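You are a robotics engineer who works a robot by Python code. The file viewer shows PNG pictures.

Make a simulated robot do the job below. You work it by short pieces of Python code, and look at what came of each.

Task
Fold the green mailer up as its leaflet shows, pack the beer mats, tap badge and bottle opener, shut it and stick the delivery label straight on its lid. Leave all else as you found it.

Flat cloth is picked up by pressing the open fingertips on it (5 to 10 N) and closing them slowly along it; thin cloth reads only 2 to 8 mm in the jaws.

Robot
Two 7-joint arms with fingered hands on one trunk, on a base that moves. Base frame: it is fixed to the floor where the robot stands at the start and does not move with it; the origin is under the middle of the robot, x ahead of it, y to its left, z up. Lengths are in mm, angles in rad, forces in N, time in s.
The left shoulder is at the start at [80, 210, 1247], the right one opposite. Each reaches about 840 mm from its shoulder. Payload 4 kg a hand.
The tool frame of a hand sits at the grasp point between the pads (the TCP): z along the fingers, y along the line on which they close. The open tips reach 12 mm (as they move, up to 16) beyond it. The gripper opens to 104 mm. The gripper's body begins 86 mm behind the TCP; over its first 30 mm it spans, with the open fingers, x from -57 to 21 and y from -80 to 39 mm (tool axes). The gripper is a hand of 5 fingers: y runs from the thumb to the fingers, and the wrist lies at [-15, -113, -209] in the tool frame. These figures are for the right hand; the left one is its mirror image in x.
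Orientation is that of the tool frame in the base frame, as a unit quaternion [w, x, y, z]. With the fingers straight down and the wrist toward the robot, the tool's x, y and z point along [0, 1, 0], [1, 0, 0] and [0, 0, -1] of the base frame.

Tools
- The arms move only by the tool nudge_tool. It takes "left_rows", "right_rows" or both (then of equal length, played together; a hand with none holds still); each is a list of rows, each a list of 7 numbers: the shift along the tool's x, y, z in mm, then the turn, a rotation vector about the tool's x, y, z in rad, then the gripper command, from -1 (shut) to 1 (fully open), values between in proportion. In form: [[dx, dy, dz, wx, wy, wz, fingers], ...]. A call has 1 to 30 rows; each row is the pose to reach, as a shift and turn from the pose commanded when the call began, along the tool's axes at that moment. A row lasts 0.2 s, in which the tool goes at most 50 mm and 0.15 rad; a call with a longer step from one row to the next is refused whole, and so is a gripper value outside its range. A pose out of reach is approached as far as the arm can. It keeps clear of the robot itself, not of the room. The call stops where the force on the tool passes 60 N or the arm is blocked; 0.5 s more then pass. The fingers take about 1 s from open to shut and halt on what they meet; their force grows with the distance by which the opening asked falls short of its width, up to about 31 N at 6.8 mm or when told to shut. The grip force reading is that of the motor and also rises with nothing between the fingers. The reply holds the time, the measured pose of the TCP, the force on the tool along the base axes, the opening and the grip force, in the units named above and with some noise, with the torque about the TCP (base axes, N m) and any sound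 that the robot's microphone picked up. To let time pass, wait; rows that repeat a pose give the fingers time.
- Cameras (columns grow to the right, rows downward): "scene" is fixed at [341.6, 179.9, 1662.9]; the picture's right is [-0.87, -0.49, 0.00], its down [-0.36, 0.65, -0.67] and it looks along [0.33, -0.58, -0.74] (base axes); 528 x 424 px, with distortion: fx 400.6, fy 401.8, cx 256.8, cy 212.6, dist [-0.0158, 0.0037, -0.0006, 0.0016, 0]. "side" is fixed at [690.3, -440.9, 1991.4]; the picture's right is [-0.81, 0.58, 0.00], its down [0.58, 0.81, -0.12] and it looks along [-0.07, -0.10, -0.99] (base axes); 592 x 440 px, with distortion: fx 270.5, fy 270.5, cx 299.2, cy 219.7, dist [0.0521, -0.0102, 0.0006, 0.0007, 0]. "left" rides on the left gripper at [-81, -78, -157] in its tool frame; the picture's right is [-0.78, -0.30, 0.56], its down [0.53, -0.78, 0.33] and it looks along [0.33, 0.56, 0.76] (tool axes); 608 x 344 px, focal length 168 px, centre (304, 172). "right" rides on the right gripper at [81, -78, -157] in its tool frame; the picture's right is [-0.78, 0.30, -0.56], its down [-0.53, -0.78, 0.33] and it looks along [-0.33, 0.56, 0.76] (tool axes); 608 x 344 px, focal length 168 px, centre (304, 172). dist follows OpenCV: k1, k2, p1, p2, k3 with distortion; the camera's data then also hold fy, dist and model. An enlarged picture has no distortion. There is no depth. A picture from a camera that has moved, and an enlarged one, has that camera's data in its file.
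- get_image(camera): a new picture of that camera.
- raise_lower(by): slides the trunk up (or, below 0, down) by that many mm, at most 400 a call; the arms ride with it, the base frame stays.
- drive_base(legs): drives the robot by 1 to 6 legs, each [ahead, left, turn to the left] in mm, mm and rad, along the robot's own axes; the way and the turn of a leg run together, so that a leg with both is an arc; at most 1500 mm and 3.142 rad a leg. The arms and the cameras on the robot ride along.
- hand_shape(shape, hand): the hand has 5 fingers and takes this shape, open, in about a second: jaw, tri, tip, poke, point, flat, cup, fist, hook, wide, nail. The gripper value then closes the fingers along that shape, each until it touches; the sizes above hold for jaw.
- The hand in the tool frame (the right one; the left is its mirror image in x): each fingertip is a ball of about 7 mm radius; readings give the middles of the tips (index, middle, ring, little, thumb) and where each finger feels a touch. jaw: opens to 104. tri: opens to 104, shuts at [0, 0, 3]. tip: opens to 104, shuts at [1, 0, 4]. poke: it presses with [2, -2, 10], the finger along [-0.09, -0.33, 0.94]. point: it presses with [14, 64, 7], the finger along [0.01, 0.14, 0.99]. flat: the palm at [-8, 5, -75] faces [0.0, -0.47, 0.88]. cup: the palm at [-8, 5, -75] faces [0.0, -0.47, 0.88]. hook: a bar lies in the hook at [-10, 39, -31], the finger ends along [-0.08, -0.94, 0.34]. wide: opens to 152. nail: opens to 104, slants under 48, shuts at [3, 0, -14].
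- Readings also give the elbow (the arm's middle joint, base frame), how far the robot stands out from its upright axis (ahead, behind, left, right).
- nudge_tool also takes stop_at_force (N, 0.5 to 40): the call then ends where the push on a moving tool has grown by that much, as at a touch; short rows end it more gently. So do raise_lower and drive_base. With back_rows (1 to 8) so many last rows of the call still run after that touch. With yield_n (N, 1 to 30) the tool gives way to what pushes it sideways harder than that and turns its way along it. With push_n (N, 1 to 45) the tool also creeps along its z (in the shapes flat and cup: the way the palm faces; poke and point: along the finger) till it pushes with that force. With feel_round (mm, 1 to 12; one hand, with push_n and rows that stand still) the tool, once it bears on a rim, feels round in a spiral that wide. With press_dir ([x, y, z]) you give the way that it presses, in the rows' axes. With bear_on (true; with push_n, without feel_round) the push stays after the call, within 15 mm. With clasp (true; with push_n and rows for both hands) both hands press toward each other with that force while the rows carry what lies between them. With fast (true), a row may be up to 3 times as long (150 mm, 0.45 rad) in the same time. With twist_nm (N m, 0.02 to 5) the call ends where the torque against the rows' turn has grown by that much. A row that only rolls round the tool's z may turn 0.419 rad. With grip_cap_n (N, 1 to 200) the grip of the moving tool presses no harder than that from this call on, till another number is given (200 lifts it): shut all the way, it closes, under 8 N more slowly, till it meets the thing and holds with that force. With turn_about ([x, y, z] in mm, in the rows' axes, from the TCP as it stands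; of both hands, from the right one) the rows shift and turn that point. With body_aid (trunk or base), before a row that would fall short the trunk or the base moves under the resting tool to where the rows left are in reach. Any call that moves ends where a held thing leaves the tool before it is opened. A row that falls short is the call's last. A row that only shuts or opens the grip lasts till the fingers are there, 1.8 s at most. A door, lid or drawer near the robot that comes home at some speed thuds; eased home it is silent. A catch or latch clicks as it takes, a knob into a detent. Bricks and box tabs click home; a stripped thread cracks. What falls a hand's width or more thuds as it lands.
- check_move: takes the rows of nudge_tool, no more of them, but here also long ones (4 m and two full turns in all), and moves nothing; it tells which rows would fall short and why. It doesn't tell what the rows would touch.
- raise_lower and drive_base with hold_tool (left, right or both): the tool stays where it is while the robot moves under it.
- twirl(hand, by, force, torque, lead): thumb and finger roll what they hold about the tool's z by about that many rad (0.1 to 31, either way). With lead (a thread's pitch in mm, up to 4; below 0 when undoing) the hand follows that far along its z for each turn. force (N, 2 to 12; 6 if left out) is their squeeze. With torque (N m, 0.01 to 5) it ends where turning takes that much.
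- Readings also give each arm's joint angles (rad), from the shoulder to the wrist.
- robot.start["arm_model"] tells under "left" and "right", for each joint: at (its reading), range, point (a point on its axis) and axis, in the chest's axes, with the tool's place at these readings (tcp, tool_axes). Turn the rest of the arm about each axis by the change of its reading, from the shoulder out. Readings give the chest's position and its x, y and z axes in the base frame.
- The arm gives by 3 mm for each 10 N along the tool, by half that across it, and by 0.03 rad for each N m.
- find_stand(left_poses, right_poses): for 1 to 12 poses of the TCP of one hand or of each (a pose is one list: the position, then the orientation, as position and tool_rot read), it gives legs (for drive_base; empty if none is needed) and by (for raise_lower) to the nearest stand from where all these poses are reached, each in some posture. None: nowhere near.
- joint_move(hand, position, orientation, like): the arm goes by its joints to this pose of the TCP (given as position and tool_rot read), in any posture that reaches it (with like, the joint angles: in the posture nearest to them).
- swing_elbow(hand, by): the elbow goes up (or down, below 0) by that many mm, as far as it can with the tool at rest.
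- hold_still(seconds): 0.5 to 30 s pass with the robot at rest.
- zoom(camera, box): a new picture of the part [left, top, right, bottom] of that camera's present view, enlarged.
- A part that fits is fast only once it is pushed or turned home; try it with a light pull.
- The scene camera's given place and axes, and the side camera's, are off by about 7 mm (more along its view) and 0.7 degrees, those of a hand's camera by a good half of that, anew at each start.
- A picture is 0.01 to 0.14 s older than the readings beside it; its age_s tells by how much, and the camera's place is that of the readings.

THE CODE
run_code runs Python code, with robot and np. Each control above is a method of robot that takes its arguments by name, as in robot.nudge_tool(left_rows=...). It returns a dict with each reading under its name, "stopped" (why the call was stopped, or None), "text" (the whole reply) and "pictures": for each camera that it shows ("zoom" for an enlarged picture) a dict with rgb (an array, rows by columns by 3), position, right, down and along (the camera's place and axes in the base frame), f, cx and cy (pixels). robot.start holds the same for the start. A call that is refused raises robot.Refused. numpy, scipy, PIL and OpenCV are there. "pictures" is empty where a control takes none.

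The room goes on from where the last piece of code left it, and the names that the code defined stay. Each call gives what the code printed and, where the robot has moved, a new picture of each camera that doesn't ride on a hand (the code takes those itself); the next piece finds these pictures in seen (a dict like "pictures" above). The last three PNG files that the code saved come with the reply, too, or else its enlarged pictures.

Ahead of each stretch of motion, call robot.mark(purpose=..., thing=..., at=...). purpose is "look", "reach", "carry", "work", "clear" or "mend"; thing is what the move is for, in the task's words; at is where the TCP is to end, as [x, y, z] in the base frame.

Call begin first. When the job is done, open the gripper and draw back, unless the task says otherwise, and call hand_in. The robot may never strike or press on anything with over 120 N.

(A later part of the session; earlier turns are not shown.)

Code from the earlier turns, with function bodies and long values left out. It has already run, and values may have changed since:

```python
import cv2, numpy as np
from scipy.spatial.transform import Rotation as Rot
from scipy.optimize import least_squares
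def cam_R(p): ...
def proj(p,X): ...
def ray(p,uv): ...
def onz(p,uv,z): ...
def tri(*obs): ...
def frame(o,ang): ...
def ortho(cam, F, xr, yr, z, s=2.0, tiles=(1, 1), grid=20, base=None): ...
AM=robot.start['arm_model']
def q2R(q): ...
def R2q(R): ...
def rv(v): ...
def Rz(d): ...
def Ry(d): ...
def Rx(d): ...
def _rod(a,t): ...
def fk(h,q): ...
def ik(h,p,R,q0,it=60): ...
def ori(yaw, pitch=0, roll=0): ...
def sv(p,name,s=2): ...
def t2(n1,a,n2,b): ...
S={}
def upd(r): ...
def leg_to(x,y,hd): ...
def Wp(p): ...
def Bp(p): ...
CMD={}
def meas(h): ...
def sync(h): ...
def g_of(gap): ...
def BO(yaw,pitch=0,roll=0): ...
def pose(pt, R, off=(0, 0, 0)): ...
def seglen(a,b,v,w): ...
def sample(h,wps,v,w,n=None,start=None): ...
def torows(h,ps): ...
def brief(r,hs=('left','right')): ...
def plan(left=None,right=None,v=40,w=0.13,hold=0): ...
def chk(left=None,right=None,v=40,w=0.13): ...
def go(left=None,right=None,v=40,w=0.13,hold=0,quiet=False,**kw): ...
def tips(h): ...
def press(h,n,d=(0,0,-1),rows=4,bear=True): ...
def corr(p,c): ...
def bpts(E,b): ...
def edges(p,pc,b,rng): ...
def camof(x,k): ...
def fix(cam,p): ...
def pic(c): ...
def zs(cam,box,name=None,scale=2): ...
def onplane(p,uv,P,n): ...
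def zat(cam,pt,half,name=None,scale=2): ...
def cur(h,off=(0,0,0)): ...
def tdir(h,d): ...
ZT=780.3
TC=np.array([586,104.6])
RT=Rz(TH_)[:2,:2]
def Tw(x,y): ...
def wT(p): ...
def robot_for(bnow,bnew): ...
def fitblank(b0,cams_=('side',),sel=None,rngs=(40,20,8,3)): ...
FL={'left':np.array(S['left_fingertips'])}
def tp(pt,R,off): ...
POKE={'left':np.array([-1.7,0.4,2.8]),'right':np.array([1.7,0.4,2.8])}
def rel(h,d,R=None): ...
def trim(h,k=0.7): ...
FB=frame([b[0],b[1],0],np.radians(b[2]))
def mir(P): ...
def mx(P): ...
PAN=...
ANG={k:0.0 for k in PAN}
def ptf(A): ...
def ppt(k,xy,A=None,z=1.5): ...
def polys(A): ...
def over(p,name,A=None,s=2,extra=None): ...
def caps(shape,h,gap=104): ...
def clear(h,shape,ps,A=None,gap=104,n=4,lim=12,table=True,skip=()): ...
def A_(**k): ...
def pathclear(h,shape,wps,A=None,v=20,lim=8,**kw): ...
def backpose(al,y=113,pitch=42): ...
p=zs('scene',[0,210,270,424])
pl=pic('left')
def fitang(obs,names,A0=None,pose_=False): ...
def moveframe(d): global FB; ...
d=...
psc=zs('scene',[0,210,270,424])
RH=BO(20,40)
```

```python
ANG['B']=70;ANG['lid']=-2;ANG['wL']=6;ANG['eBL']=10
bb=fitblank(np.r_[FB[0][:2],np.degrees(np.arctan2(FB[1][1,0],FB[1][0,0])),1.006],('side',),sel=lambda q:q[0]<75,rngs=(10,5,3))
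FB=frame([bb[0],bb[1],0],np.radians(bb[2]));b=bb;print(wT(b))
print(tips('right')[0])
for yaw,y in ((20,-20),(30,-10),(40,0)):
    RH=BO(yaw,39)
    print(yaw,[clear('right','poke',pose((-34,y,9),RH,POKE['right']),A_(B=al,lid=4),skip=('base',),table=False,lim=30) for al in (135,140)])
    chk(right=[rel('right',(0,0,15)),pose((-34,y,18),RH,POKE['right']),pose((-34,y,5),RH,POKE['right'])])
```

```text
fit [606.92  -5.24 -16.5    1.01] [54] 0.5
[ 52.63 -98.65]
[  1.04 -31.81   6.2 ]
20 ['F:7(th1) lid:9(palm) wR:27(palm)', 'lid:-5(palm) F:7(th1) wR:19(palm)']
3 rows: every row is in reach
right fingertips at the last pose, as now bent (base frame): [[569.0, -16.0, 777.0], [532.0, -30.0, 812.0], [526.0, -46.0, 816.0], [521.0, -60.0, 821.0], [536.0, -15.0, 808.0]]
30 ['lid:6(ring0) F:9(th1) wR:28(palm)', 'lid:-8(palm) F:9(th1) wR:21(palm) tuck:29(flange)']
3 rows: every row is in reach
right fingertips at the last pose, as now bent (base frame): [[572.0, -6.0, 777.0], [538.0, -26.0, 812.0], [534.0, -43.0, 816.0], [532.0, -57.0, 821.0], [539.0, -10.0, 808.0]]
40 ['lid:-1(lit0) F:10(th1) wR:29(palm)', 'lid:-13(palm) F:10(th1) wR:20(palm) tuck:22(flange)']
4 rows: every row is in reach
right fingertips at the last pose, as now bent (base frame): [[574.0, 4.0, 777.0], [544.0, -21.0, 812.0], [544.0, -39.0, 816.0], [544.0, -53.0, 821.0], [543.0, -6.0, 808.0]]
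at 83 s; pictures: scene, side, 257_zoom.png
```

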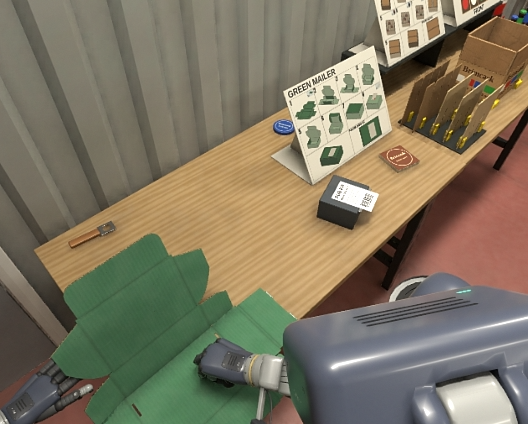

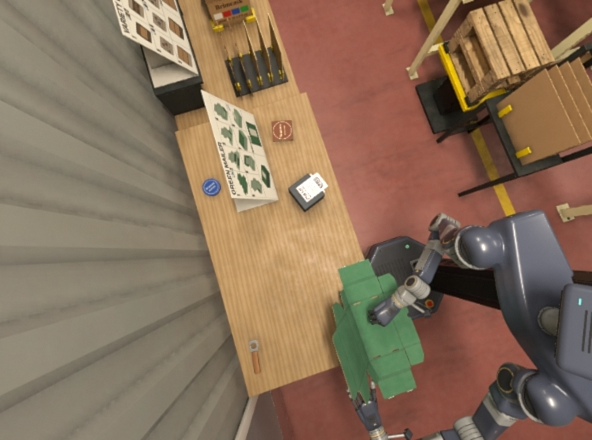

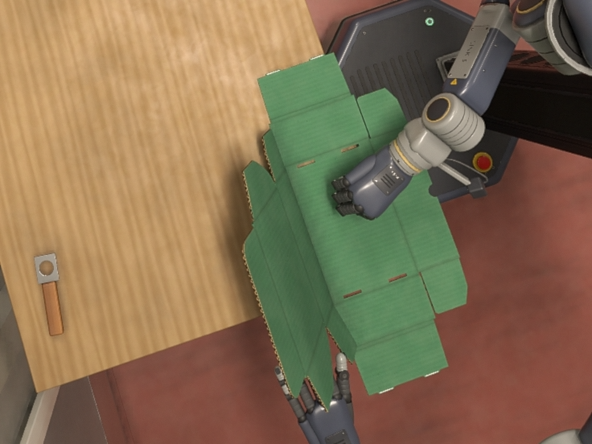

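```python
RH=BO(20,38)
robot.mark(purpose='work',thing='green mailer back wall',at=pose((-34,-20,9),RH,POKE['right'])[0].tolist())
r=go(right=[rel('right',(0,0,18)),pose((-34,-20,20),RH,POKE['right'])],v=20);trim('right',1)
r=go(right=[pose((-34,-20,3),RH,POKE['right'])],v=5,stop_at_force=3,quiet=True)
r=press('right',20);print(tips('right'))
def backpose(al,y=111):
    a=np.radians(al);r_=np.interp(al,[30,45,60,90,120,140],[118,118,110,92,79,76]);R=BO(np.interp(al,[0,20,50,80],[-72,-74,-84,-88]),np.interp(al,[35,70],[42,34]))
    return pose((77+r_*np.cos(a)+8.5*np.sin(a),y,1.5+r_*np.sin(a)-8.5*np.cos(a)),R,FL['left'][0])
for al in (120,130,138): print(al,clear('left','flat',backpose(al),A_(B=al,lid=3),n=6))
robot.mark(purpose='work',thing='green mailer back wall',at=backpose(137)[0].tolist())
r=go([backpose(a) for a in (70,80,90,100,110,118,126,132,137)],v=14,hold=4)
print(tips('left')[0])
pl=pic('left');over(pl,'a.png',A_(B=137,lid=3));over(zs('scene',[0,210,270,424]),'b.png',A_(B=137,lid=3))
```

```text
right B [-35.9 -24.9  14.9] err [-0.6 -2.6 -7.1] rot err 0.005 F [ 0.6 -1.2  0.5] gap 0.0 gf 0.0 elb [-480. -291.  100.]
  > right joints allow a turn about the tool's z of: [0.698, -1.745]
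right B [-39.6 -23.5   6.7] err [-2.3 -0.1 -3.5] rot err 0.013 F [-4.  -1.2 17.9] gap 0.0 gf 0.1 elb [-486. -287.  107.]
  > left_mean force: [0.23, 0.05, -0.07]
  > right_mean force: [-2.69, 0.1, 12.4]
  > right_still pressing with: 20
  > right_touch: [[2.2, 3.8, 9.1], -, -, -, -]
  > right joints allow a turn about the tool's z of: [0.698, -1.92]
[[-33.62 -20.09   6.73]
 [-66.68 -42.9   41.28]
 [-67.95 -60.86  45.58]
 [-68.95 -74.88  49.77]
 [-67.82 -27.22  35.83]]
120 B:1(idx2) lid:1(idx2) wL:1(idx2) eBL:3(idx2)
130 B:1(idx2) lid:1(idx2) wL:1(idx2) eBL:2(idx2)
138 B:0(idx2) lid:1(idx2) wL:1(idx2) eBL:2(idx2)
left B [ 37.  177.2 -10.4] err [0.8 0.3 4.1] rot err 0.012 F [ 1.4 -0.1  3.9] gap 0.4 gf 0.0 elb [-257.  382.  113.]
  > left_mean force: [1.53, -0.66, 3.02]
  > left_touch: [[-16.3, 96.2, -23.2], -, -, -, -]
  > right_mean force: [1.63, 0.13, 21.22]
  > right_still pressing with: 20
  > right_touch: [[2.8, -0.2, 6.6], -, -, -, -]
  > left joints allow a turn about the tool's z of: [1.745, -4.014]
[ 27.26 111.69  66.36]
at 89 s; pictures: scene, side, a.png, b.png
```

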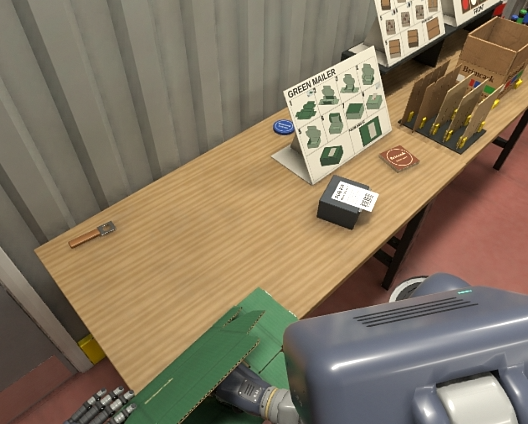

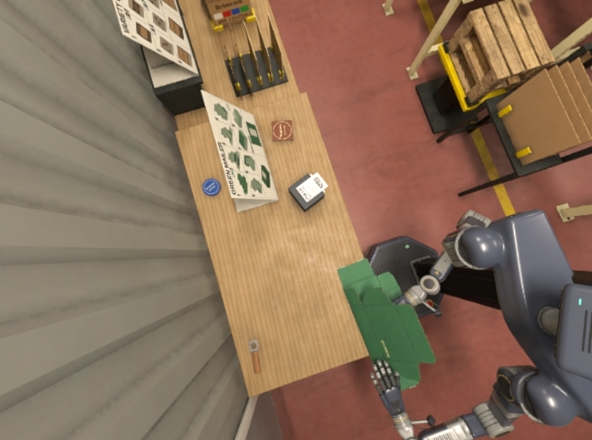

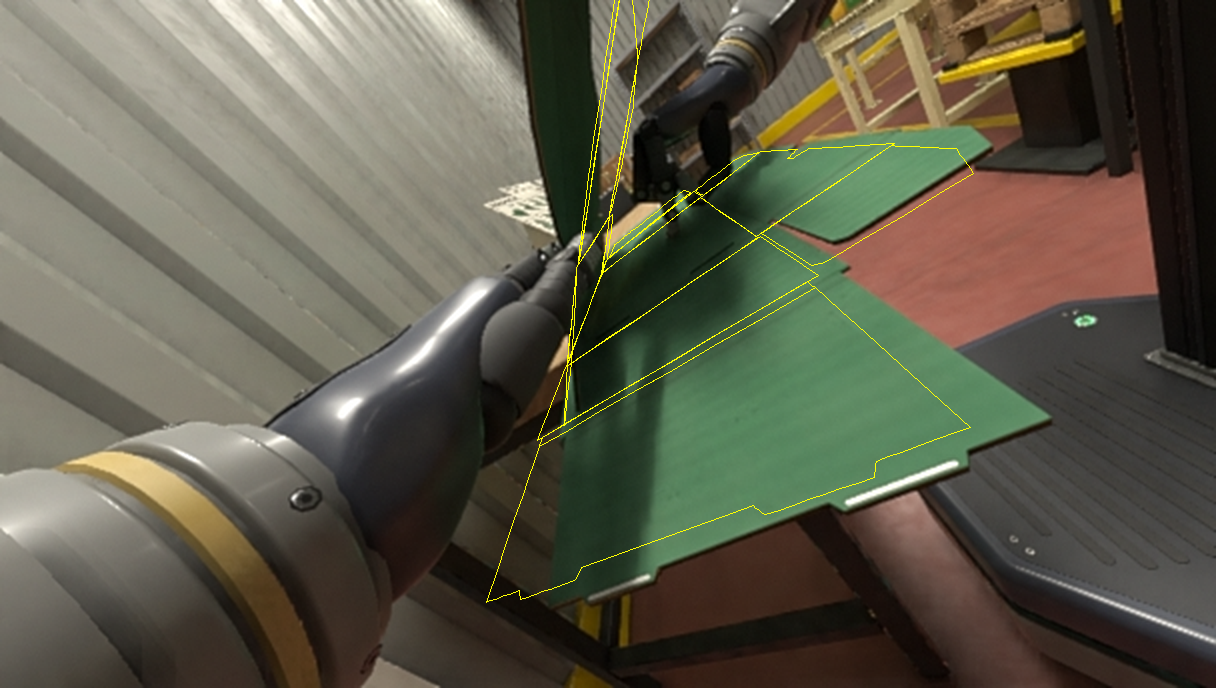

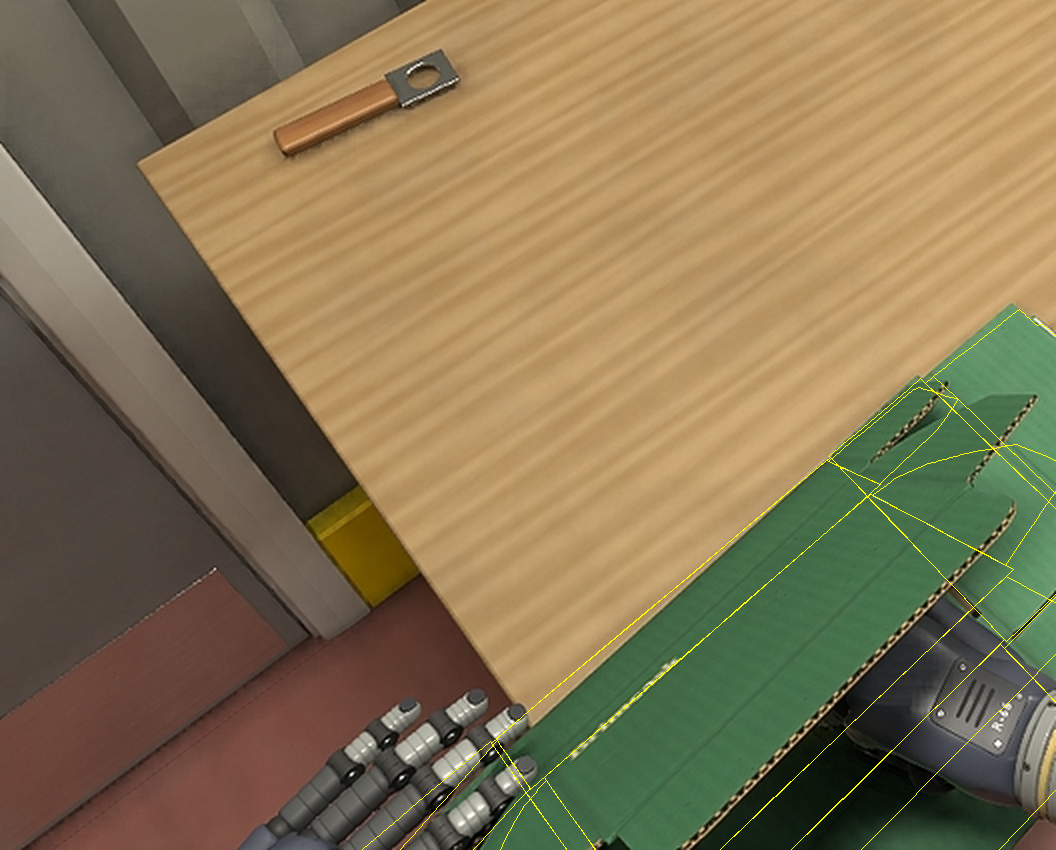

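```python
bb=fitblank(b,('side',),sel=lambda q:q[0]<75,rngs=(20,10,5,3));print(wT(bb))
psd=zat('side',(0,0,50),90,'a.png')
p=zs('scene',[130,350,220,420],'b.png')
psc=zs('scene',[60,230,300,424],'c.png')
```

```text
fit [585.54  -2.6  -10.61   1.01] [26] 0.51
[  31.44 -102.49]
at 89 s; pictures: a.png, b.png, c.png
```

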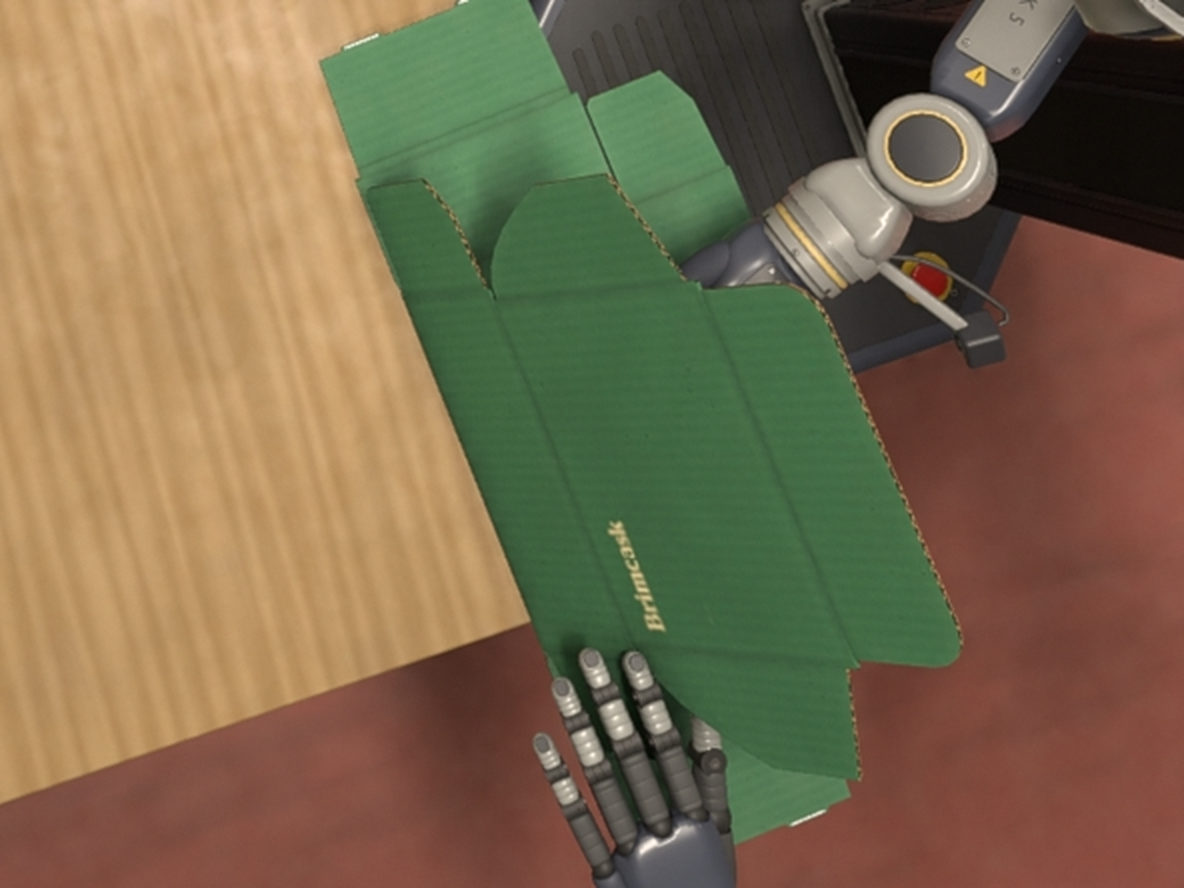

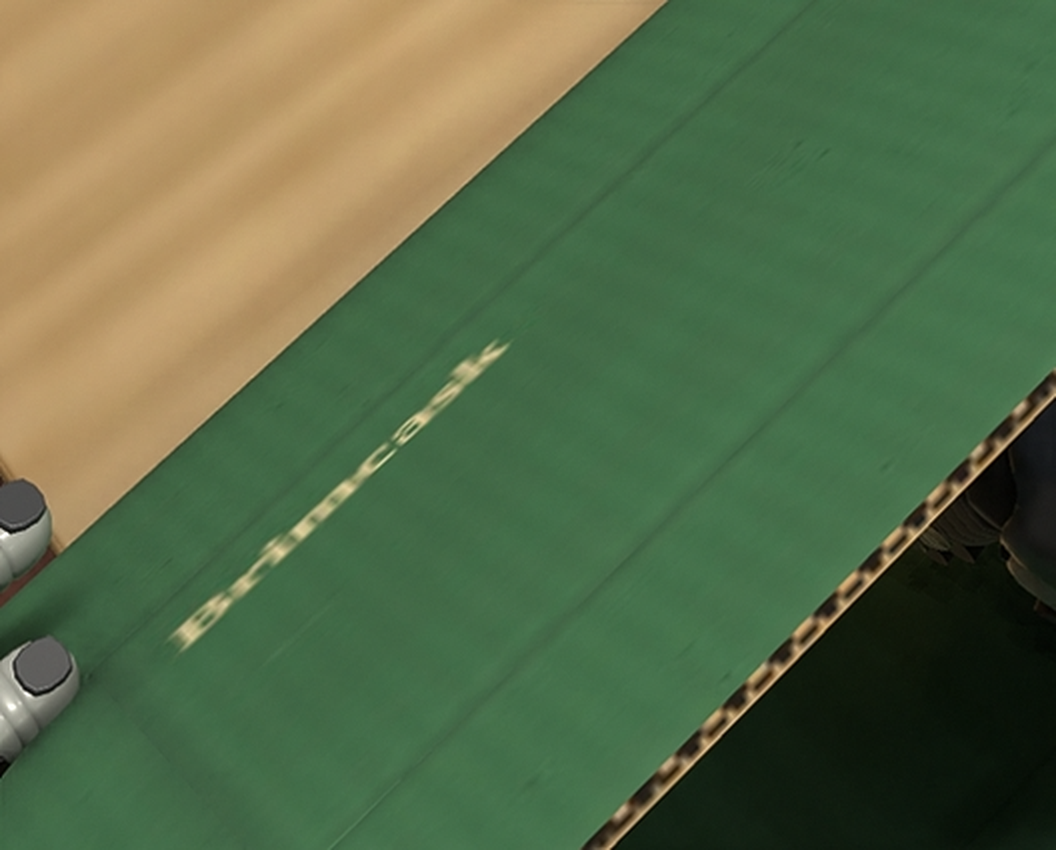

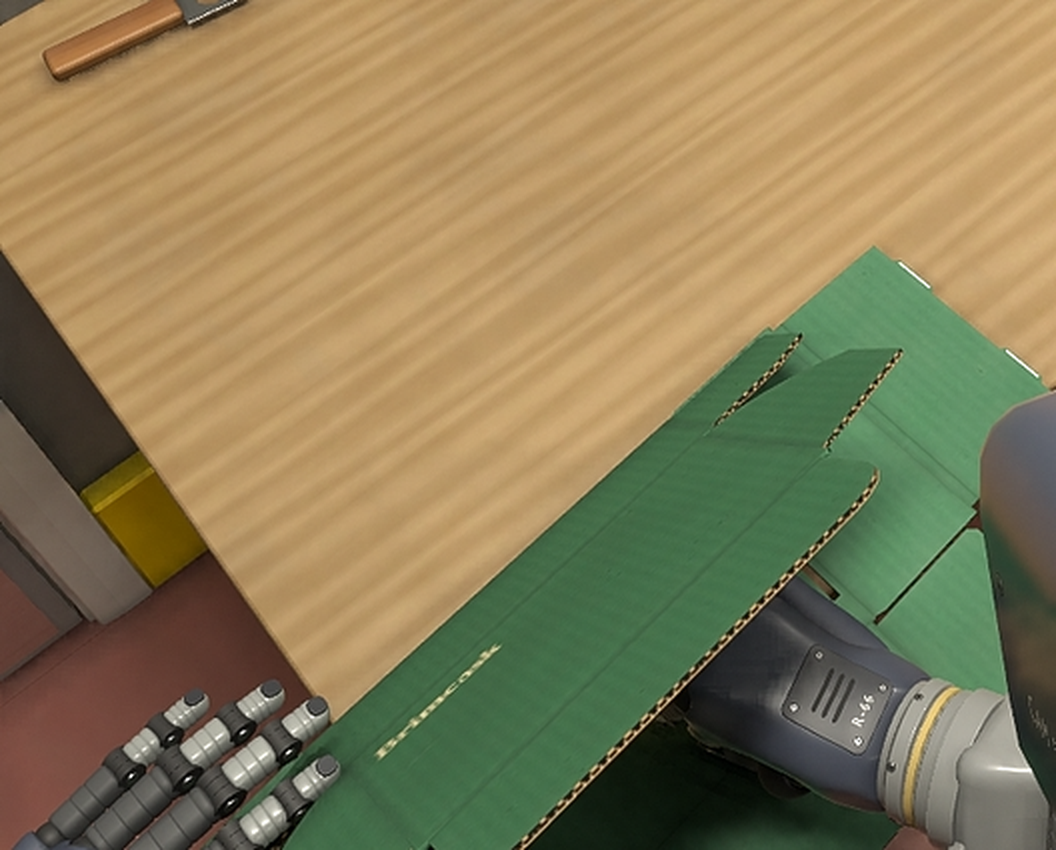

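```python
obs=[(psd,'iR',(70.5,-274),(320,62)),(psd,'oR',(77.8,-194),(357,180)),(psd,'eFR',(-133.5,-187.6),(660,71)),(psd,'eFR',(-83,-187.6),(594,96)),(psd,'iL',(-70.5,274),(850,797)),(psd,'lid',(302,-107.5),(699,284)),(psd,'lid',(302,107.5),(859,665)),(psd,'lid',(152,-107.5),(494,297)),(psd,'wR',(272,-173),(606,175)),(psd,'wL',(272,173),(858,779)),
(psc,'iR',(70.5,-274),(874,246)),(psc,'eBR',(134,-187.6),(800,334)),(psc,'wR',(272,-173),(901,349)),(psc,'lid',(302,-107.5),(829,452)),(pl,'iL',(-70.5,274),(1051,419)),(pl,'oL',(-77.8,194),(850,267)),(pl,'eFL',(-133.5,187.6),(991,148)),(pl,'eFL',(-83,187.6),(836,241))]
A,d=fitang(obs,['B','lid','wL','wR','eBR','F','oL'],A_(B=128,lid=0),True)
moveframe(d);ANG.update({k:A[k] for k in('B','lid','wL')})
def bpose(): return np.r_[FB[0][:2],np.degrees(np.arctan2(FB[1][1,0],FB[1][0,0])),1.006]
print(bpose(),wT(bpose()),tips('left')[0],tips('right')[0])
```

```text
{'B': np.float64(128.0), 'lid': np.float64(-1.3), 'wL': np.float64(1.7), 'wR': np.float64(-2.0), 'eBR': np.float64(-2.5), 'F': np.float64(0.9), 'oL': np.float64(-5.2)} [-5.2 -2.6  2.1] res mm [-0.1 -1.9 -1.1 -0.1 -0.7  0.3 -4.3  2.2 -1.9  0.8 -1.4 -1.8 -2.   0.8  0.5  1.1 -0.7 -0.  -0.7 -0.5  1.5  1.2  0.6 -0.5 -0.   0.5  0.8  0.9  0.5
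  0.   0.1 -0.4  1.4 -0.6  4.8 -0.2]
[601.19  -6.2  -14.43   1.01] [  47.45 -101.27] [ 36.58 112.99  66.36] [-30.07 -16.1    6.3 ]
at 89 s; pictures: none, as the robot has not moved
```

```python
r=go([rel('left',(-2,0,-17))],v=6,hold=5)
print(tips('left')[0])
over(pic('left'),'a.png',A_(B=138,lid=-1))
robot.mark(purpose='clear',thing='green mailer back wall',at=backpose(75)[0].tolist())
r=go([backpose(a) for a in (125,110,95,85,74)],v=22,hold=1)
psc=zs('scene',[0,210,270,424]);over(psc,'b.png',A_(B=90,lid=0,wL=2));pl=pic('left');over(pl,'c.png',A_(B=90,lid=0,wL=2))
```

```text
left B [ 47.7 177.5 -27.4] err [ 1.8 -0.3  4.1] rot err 0.023 F [ 2.3 -0.2  8.1] gap 0.4 gf 0.0 elb [-237.  385.  109.]
  > left_mean force: [1.79, -0.62, 7.07]
  > left_touch: [[-14.9, 94.5, -22.1], -, -, -, -]
  > right_mean force: [4.6, 0.16, 20.82]
  > right_still pressing with: 20
  > right_touch: [[1.6, -2.0, 6.0], -, -, -, -]
  > left joints allow a turn about the tool's z of: [1.571, -1.396]
[ 36.2  112.71  48.43]
left B [123.5 178.7  25.1] err [1.9 1.7 2.6] rot err 0.004 F [ 0.7  0.5 -0.8] gap 0.4 gf 0.0 elb [-172.  396.  141.]
  > right_still pressing with: 20
  > right_touch: [[1.3, -3.8, 6.4], -, -, -, -]
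  > left joints allow a turn about the tool's z of: [1.571, -4.189]
at 93 s; pictures: scene, side, a.png, b.png, c.png
```

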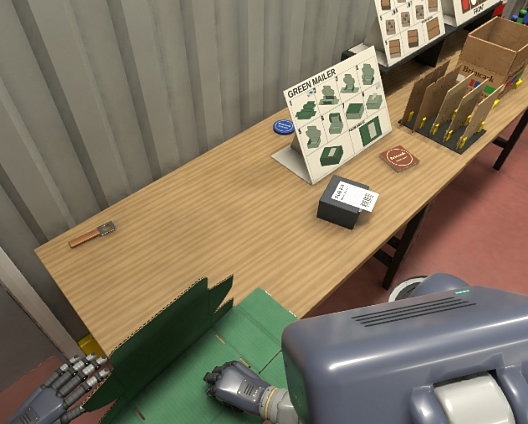

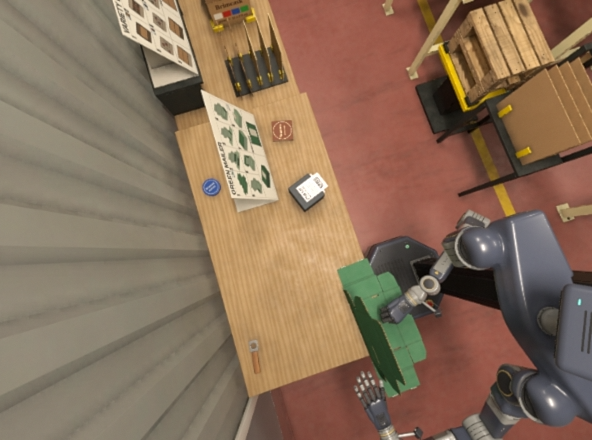

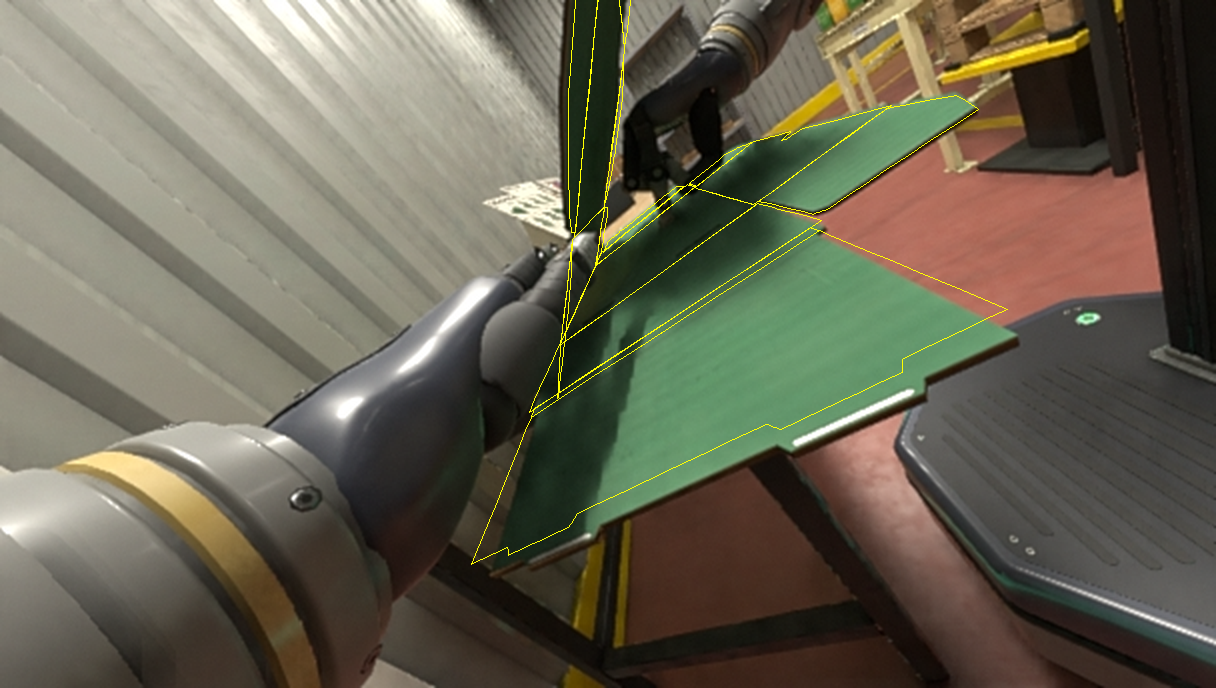

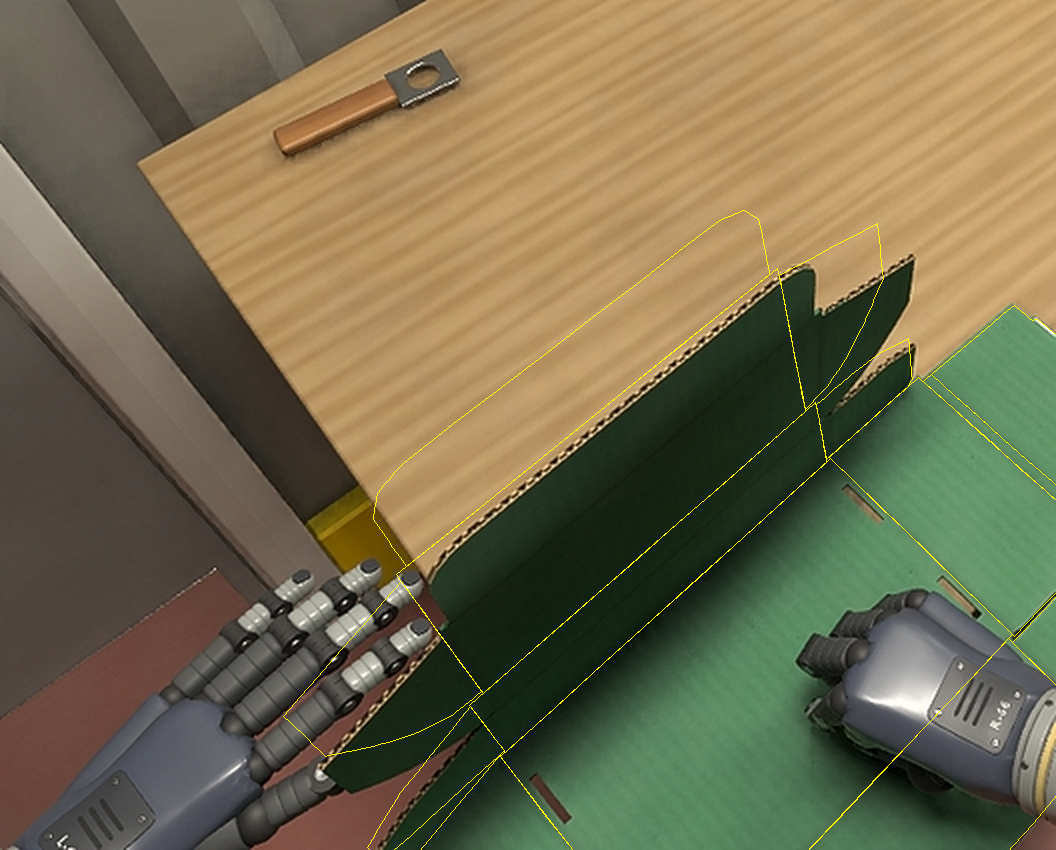

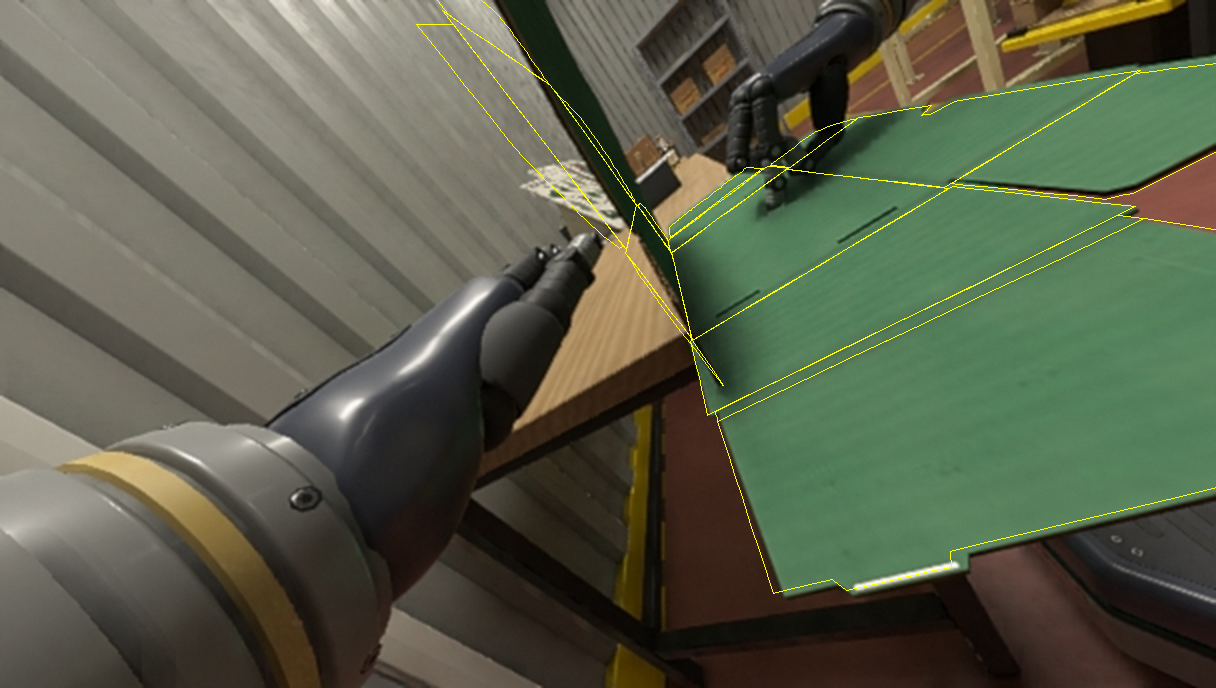

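```python
A,d=fitang([(psc,'lid',(302,107.5),(442,627)),(psc,'lid',(302,-107.5),(820,314)),(psc,'wR',(272,-173),(912,259)),(psc,'wL',(272,173),(324,768)),(psc,'eBR',(134,-187.6),(914,346)),(psc,'lid',(152,-107.5),(828,414))],['B','lid','wL','wR'],A_(B=99))
ANG.update(B=A['B'],lid=A['lid'],wL=A['wL'])
def revpose(al,r_=84):
    a=np.radians(al);R=BO(-38,20)
    return pose((77+r_*np.cos(a)-9*np.sin(a),88,1.5+r_*np.sin(a)+9*np.cos(a)),R,FL['left'][2])
Lw=[pose((105,205,100),BO(-85,32),FL['left'][0]),pose((25,195,100),BO(-55,25),FL['left'][0]),revpose(112)]
pathclear('left','flat',Lw,lim=10)
for al in (100,80,60,48): print(al,clear('left','flat',revpose(al),A_(B=al,lid=-2)))
chk(Lw+[revpose(a) for a in range(100,44,-8)])
```

```text
{'B': np.float64(95.7), 'lid': np.float64(3.9), 'wL': np.float64(3.8), 'wR': np.float64(0.6)} [] res mm [-0.9  1.1  0.7 -1.9  1.2 -1.3 -0.8  0.6  0.7 -0.9 -7.7  3.6]
100 lid:0(ring2) B:5(ring2) wL:5(lit2)
80 lid:1(ring2) B:5(ring2) wL:6(lit2) eBL:11(lit2)
60 lid:1(ring2) B:5(ring2) wL:6(lit2) eBL:10(lit2)
48 lid:1(ring2) B:5(mid2) wL:6(lit2) eBL:9(lit2)
13 rows: every row is in reach
left fingertips at the last pose, as now bent (base frame): [[705.0, 20.0, 854.0], [731.0, 25.0, 853.0], [741.0, 47.0, 854.0], [744.0, 79.0, 858.0], [656.0, 39.0, 862.0]]
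at 93 s; pictures: scene, side
```

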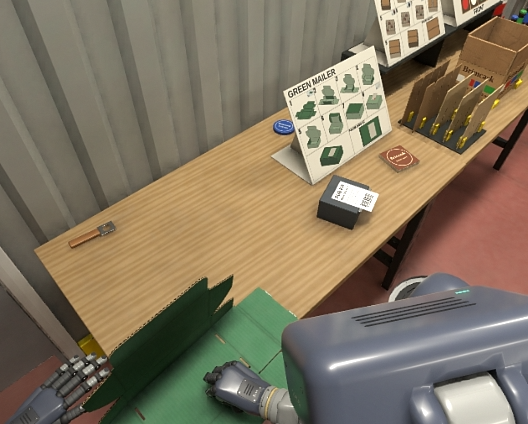

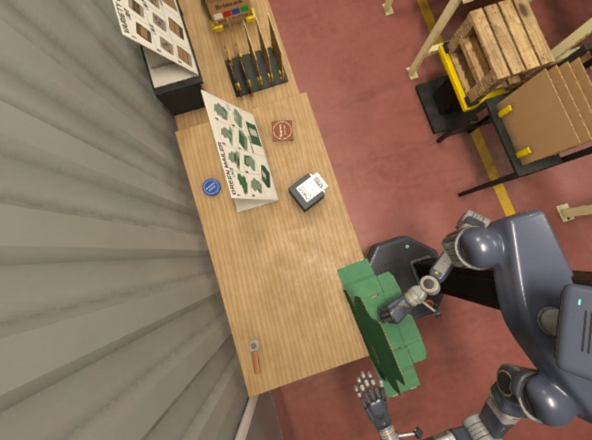

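```python
trim('left',1)
robot.mark(purpose='mend',thing='green mailer back wall',at=revpose(58)[0].tolist())
r=go(Lw,v=35,quiet=True)
print(r['stopped'],tips('left')[2],S['left_force'])
r=go([revpose(a) for a in (100,92,84,76,68,62,58)],v=12,hold=6)
def nforce(h,al,sgn=1):
    F=FB[1].T@np.array(S[h+'_mean force']);a=np.radians(al);return F,F@[-np.sin(a),0,np.cos(a)]
print(tips('left')[2],nforce('left',58))
psc=zs('scene',[0,210,270,424]);over(psc,'b.png',A_(B=58,lid=-3))
```

```text
None [36.57 85.27 72.95] [-0.1, 0.8, -0.9]
left B [ 25.9 110.6  18.9] err [-2.7 -2.  -2.4] rot err 0.004 F [-0.   0.1  0. ] gap 0.4 gf 0.2 elb [-307.   36.   69.]
  > left_mean force: [-0.51, 0.17, 0.18]
  > left_touch: [-, -, [37.3, 104.3, -21.9], -, -]
  > right_mean force: [2.43, 0.63, 20.41]
  > right_still pressing with: 20
  > right_touch: [[3.5, -3.5, 5.4], -, -, -, -]
  > left joints allow a turn about the tool's z of: [4.887, -1.047]
[111.13  83.91  76.04] (array([-0.54,  0.04,  0.18]), np.float64(0.5501711781951909))
at 101 s; pictures: scene, side, b.png
```

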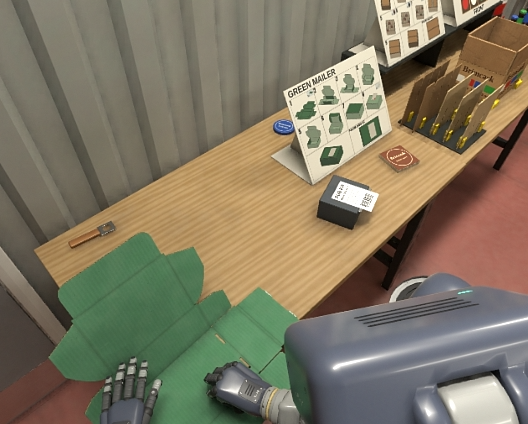

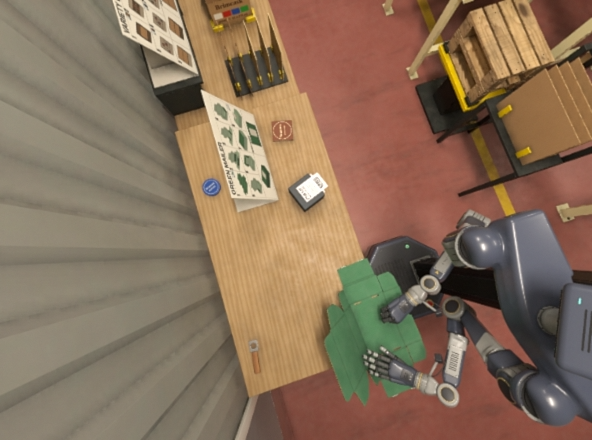

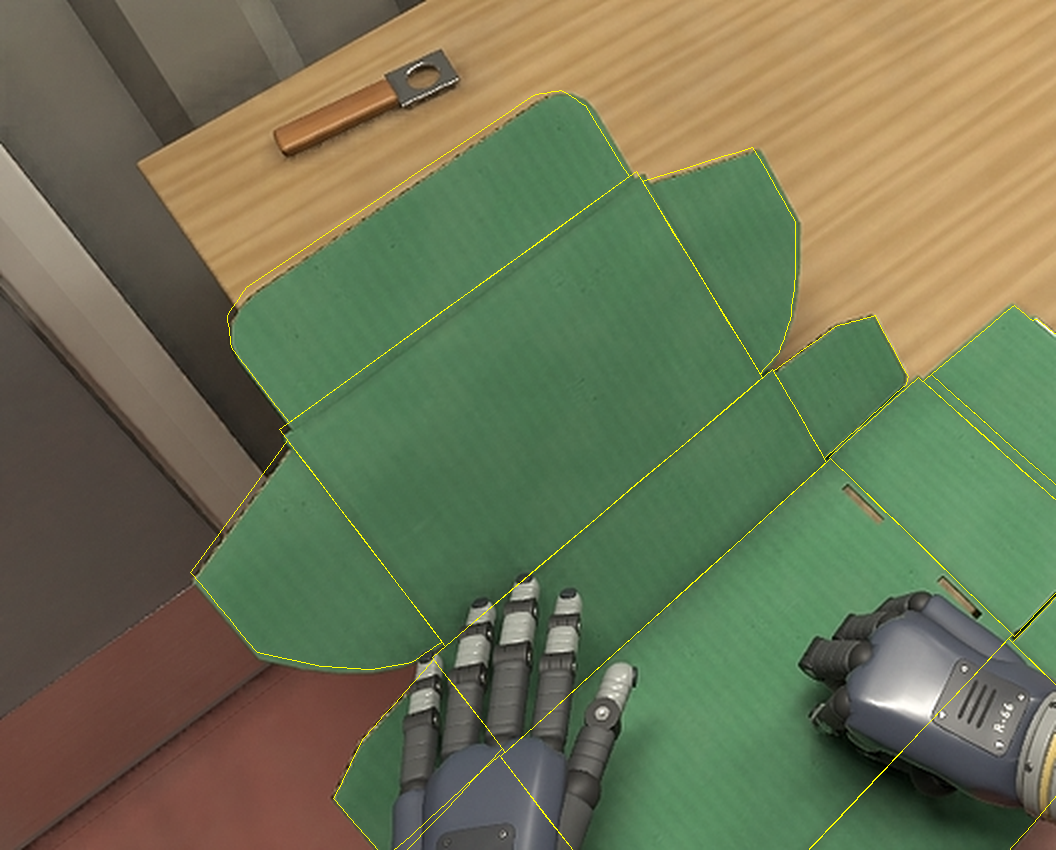

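```python
robot.mark(purpose='clear',thing='green mailer back wall',at=revpose(100)[0].tolist())
r=go([revpose(a) for a in (70,85,100)],v=20,hold=1)
psc=zs('scene',[0,210,270,424]);over(psc,'b.png',A_(B=72,lid=-2));print(S['left_joint angles'])
p=zat('side',(-150,50,50),110,'a.png')
```

```text
left B [-34.7 109.2  24.5] err [-2.9 -3.5 -2. ] rot err 0.007 F [-0.1  1.6 -0.5] gap 0.4 gf 0.0 elb [-329.  -10.  108.]
  > right_still pressing with: 20
  > right_touch: [[4.2, 0.9, 8.6], -, -, -, -]
  > left joints allow a turn about the tool's z of: [5.061, -0.524]
[1.407, -0.693, -0.59, 2.37, 0.639, -1.707, -1.447]
at 102 s; pictures: scene, side, b.png, a.png
```

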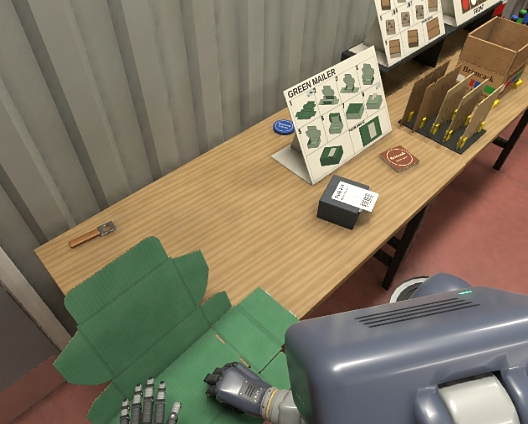

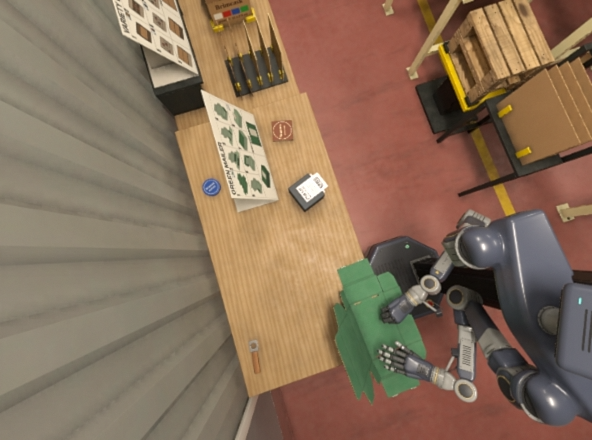

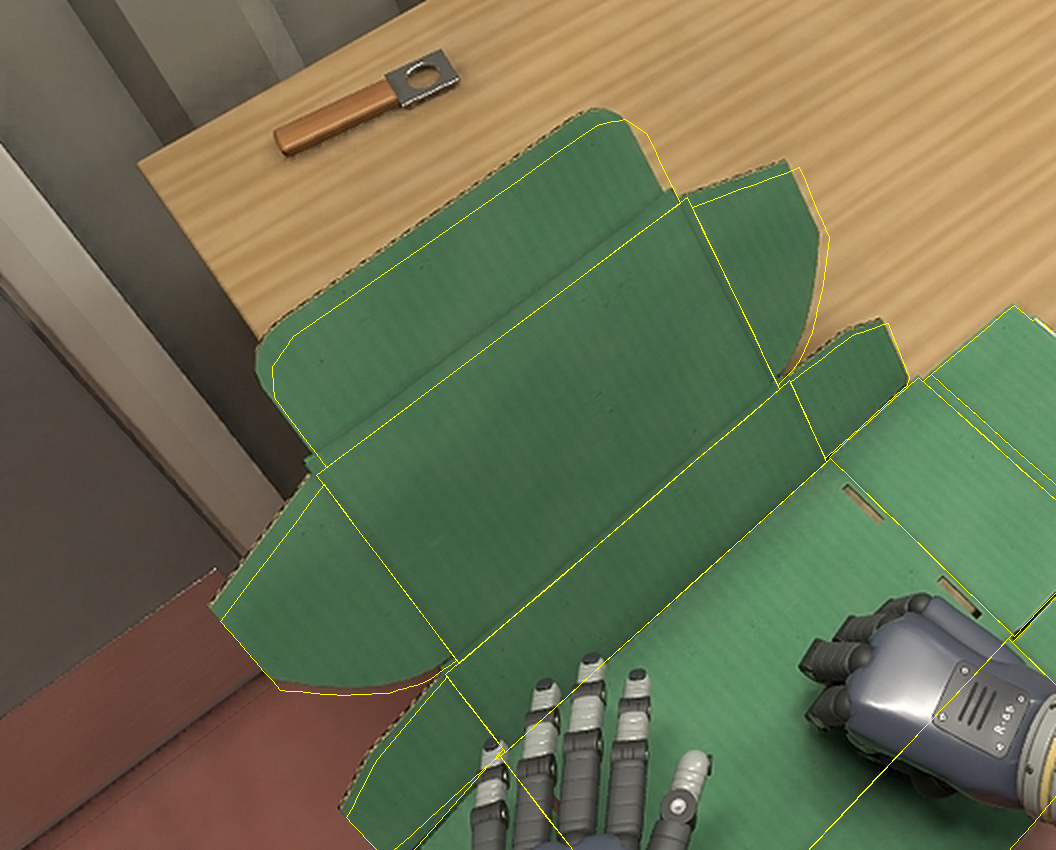

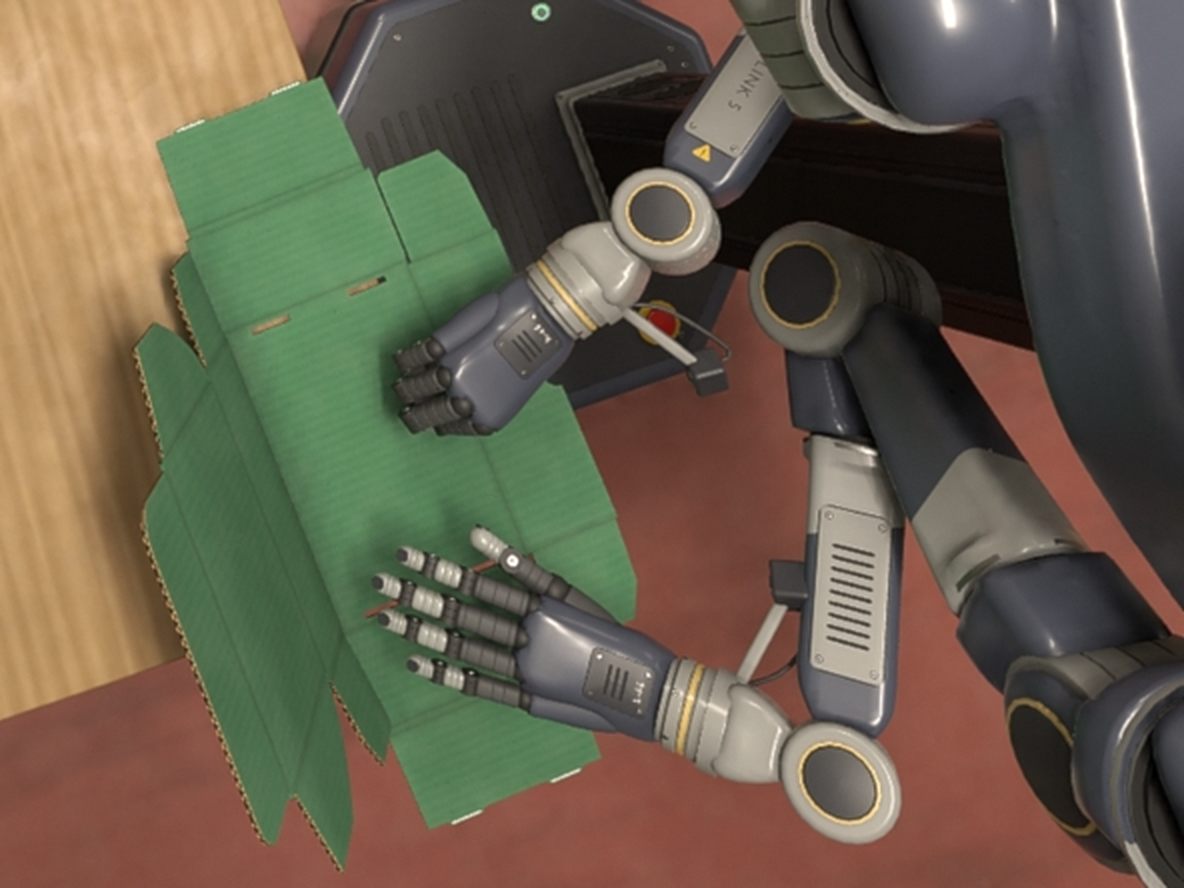

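```python
ANG.update(B=70,lid=-2,wL=3,eBL=5)
def chest(): return np.array(S['chest position'],float),np.array(S['chest axes'],float).T
def fkw(h,q):
    c,C=chest();p,R,pts,ax=fk(h,q);return c+C@p,C@R,pts@C.T+c
def ikw(h,ps,q0,elb=None,it=60):
    c,C=chest();p=C.T@(ps[0]-c);R=C.T@ps[1]
    if elb is None: return ik(h,p,R,q0,it)[:3]
    rg=np.array(AM[h]['range']);e=C.T@(Wp(elb)-c)
    def f(q):
        pp,RR,pts,ax=fk(h,q);return np.r_[p-pp,200*Rot.from_matrix(R@RR.T).as_rotvec(),0.02*(pts[3]-e)]
    s=least_squares(f,np.clip(q0,rg[:,0]+.06,rg[:,1]-.06),bounds=(rg[:,0]+.05,rg[:,1]-.05));q=s.x
    return q,np.linalg.norm(s.fun[:6]),np.minimum(q-rg[:,0],rg[:,1]-q).min()
def armclear(h,q,A=None,lim=25):
    p,R,pts=fkw(h,q);sp=[np.r_[x_,45] for x_ in np.linspace(pts[1],pts[3],8)]+[np.r_[pts[3],58]]+[np.r_[x_,42] for x_ in np.linspace(pts[3],pts[5],10)]
    sp=np.array(sp);P=np.array([Bp(x_) for x_ in sp[:,:3]]);T=ptf(A or ANG);o=[]
    for k in PAN:
        L=(P-T[k][1])@T[k][0];poly=np.array(PAN[k][1],np.float32)
        d=np.hypot([max(0,-cv2.pointPolygonTest(poly,(float(x_[0]),float(x_[1])),True)) for x_ in L],L[:,2])-sp[:,3]
        if d.min()<lim:o.append(f'{k}:{d.min():.0f}')
    Q=(sp[:,:2]-TC)@RT;d=np.sqrt(np.maximum(0,-Q[:,0])**2+np.maximum(0,Q[:,1])**2+np.maximum(0,sp[:,2]-ZT)**2)-sp[:,3]
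    if d.min()<lim:o.append(f'table:{d.min():.0f}')
    return ' '.join(o)
def jsim(h,shape,q1,q0=None,A=None,gap=104,n=11):
    q0=np.array(S[h+'_joint angles'] if q0 is None else q0)
    for f in np.linspace(0,1,n):
        q=q0+(q1-q0)*f;p,R,pts=fkw(h,q)
        print('%.1f'%f,Bp(p).round(0),'elb',Bp(pts[3]).round(0),clear(h,shape,(p,R),A,gap,lim=20),'|',armclear(h,q,A))
tg=pose((70,215,115),BO(-75,28),FL['left'][0])
q1,e,mg=ikw('left',tg,[1.4,0.9,-1.4,1.6,1.6,-1.1,-1.1],(-250,400,140));print(q1,e,mg)
jsim('left','flat',q1)
```

```text
[ 1.46  0.86 -1.16  1.31  1.92 -1.66 -1.47] 0.007661154471158636 0.3449438158601681
0.0 [-37. 110.  25.] elb [-332.  -11.  109.]  | 
0.1 [ -9. 114.  25.] elb [-324.   25.   80.]  | 
0.2 [ 12. 118.  26.] elb [-316.   66.   57.]  | 
0.3 [ 28. 124.  25.] elb [-307.  109.   40.] lid:14(lit2) wL:14(lit2) | 
0.4 [ 39. 133.  24.] elb [-299.  155.   31.] wL:7(lit2) lid:9(lit2) | 
0.5 [ 45. 147.  23.] elb [-291.  202.   29.] wL:2(lit2) lid:11(lit2) | 
0.6 [ 50. 165.  22.] elb [-283.  248.   35.] wL:-3(lit2) lid:9(ring2) B:19(ring2) | 
0.7 [ 53. 189.  23.] elb [-276.  293.   48.] wL:1(lit2) lid:18(ring2) | 
0.8 [ 55. 218.  26.] elb [-270.  336.   68.] wL:6(ring2) | 
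0.9 [ 58. 251.  34.] elb [-265.  375.   94.]  | 
1.0 [ 62. 288.  48.] elb [-261.  409.  127.]  |
at 102 s; pictures: none, as the robot has not moved
```

```python
tg=pose((30,212,110),BO(-75,28),FL['left'][0])
q1,e,mg=ikw('left',tg,q1,(-280,400,140));print(q1,e,mg)
jsim('left','flat',q1,n=7)
def jmove(h,ps,q=None):
    kw={} if q is None else {'like':[float(v) for v in q]}
    r=upd(robot.joint_move(hand=h,position=[float(v) for v in ps[0]],orientation=R2q(ps[1]),**kw));CMD[h]=(np.array(ps[0]),ps[1]);brief(r,(h,));return r
robot.mark(purpose='mend',thing='green mailer back wall',at=backpose(128)[0].tolist())
r=jmove('left',tg,q1);trim('left',1)
Lw=[pose((145,203,92),BO(-80,34),FL['left'][0]),backpose(60)]
pathclear('left','flat',Lw,lim=6);chk(Lw)
```

```text
[ 1.64  0.84 -1.3   1.44  1.95 -1.66 -1.48] 0.01320719477810827 0.22945455309729978
0.0 [-37. 110.  25.] elb [-332.  -11.  109.]  | 
0.2 [ 10. 119.  35.] elb [-315.   50.   64.]  | 
0.3 [ 36. 130.  42.] elb [-301.  122.   36.] wL:18(lit2) | 
0.5 [ 45. 149.  41.] elb [-293.  199.   29.] wL:15(lit2) | 
0.7 [ 42. 180.  37.] elb [-290.  276.   42.] wL:13(lit2) | 
0.8 [ 34. 226.  36.] elb [-293.  347.   75.]  | 
1.0 [ 22. 285.  43.] elb [-302.  407.  125.]  | 
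left B [ 23.2 286.7  41.3] err [ 0.9  1.3 -1.6] rot err 0.005 F [ 0.1  0.2 -0.8] gap 0.4 gf 0.0 elb [-296.  394.  116.]
  > right_still pressing with: 20
  > right_touch: [[1.6, -2.5, 5.1], -, -, -, -]
11 [146. 174.  16.] wL:4(th2)
6 rows: every row is in reach
left fingertips at the last pose, as now bent (base frame): [[762.0, 65.0, 874.0], [783.0, 50.0, 877.0], [806.0, 56.0, 875.0], [832.0, 76.0, 872.0], [742.0, 114.0, 869.0]]
at 106 s; pictures: scene, side
```

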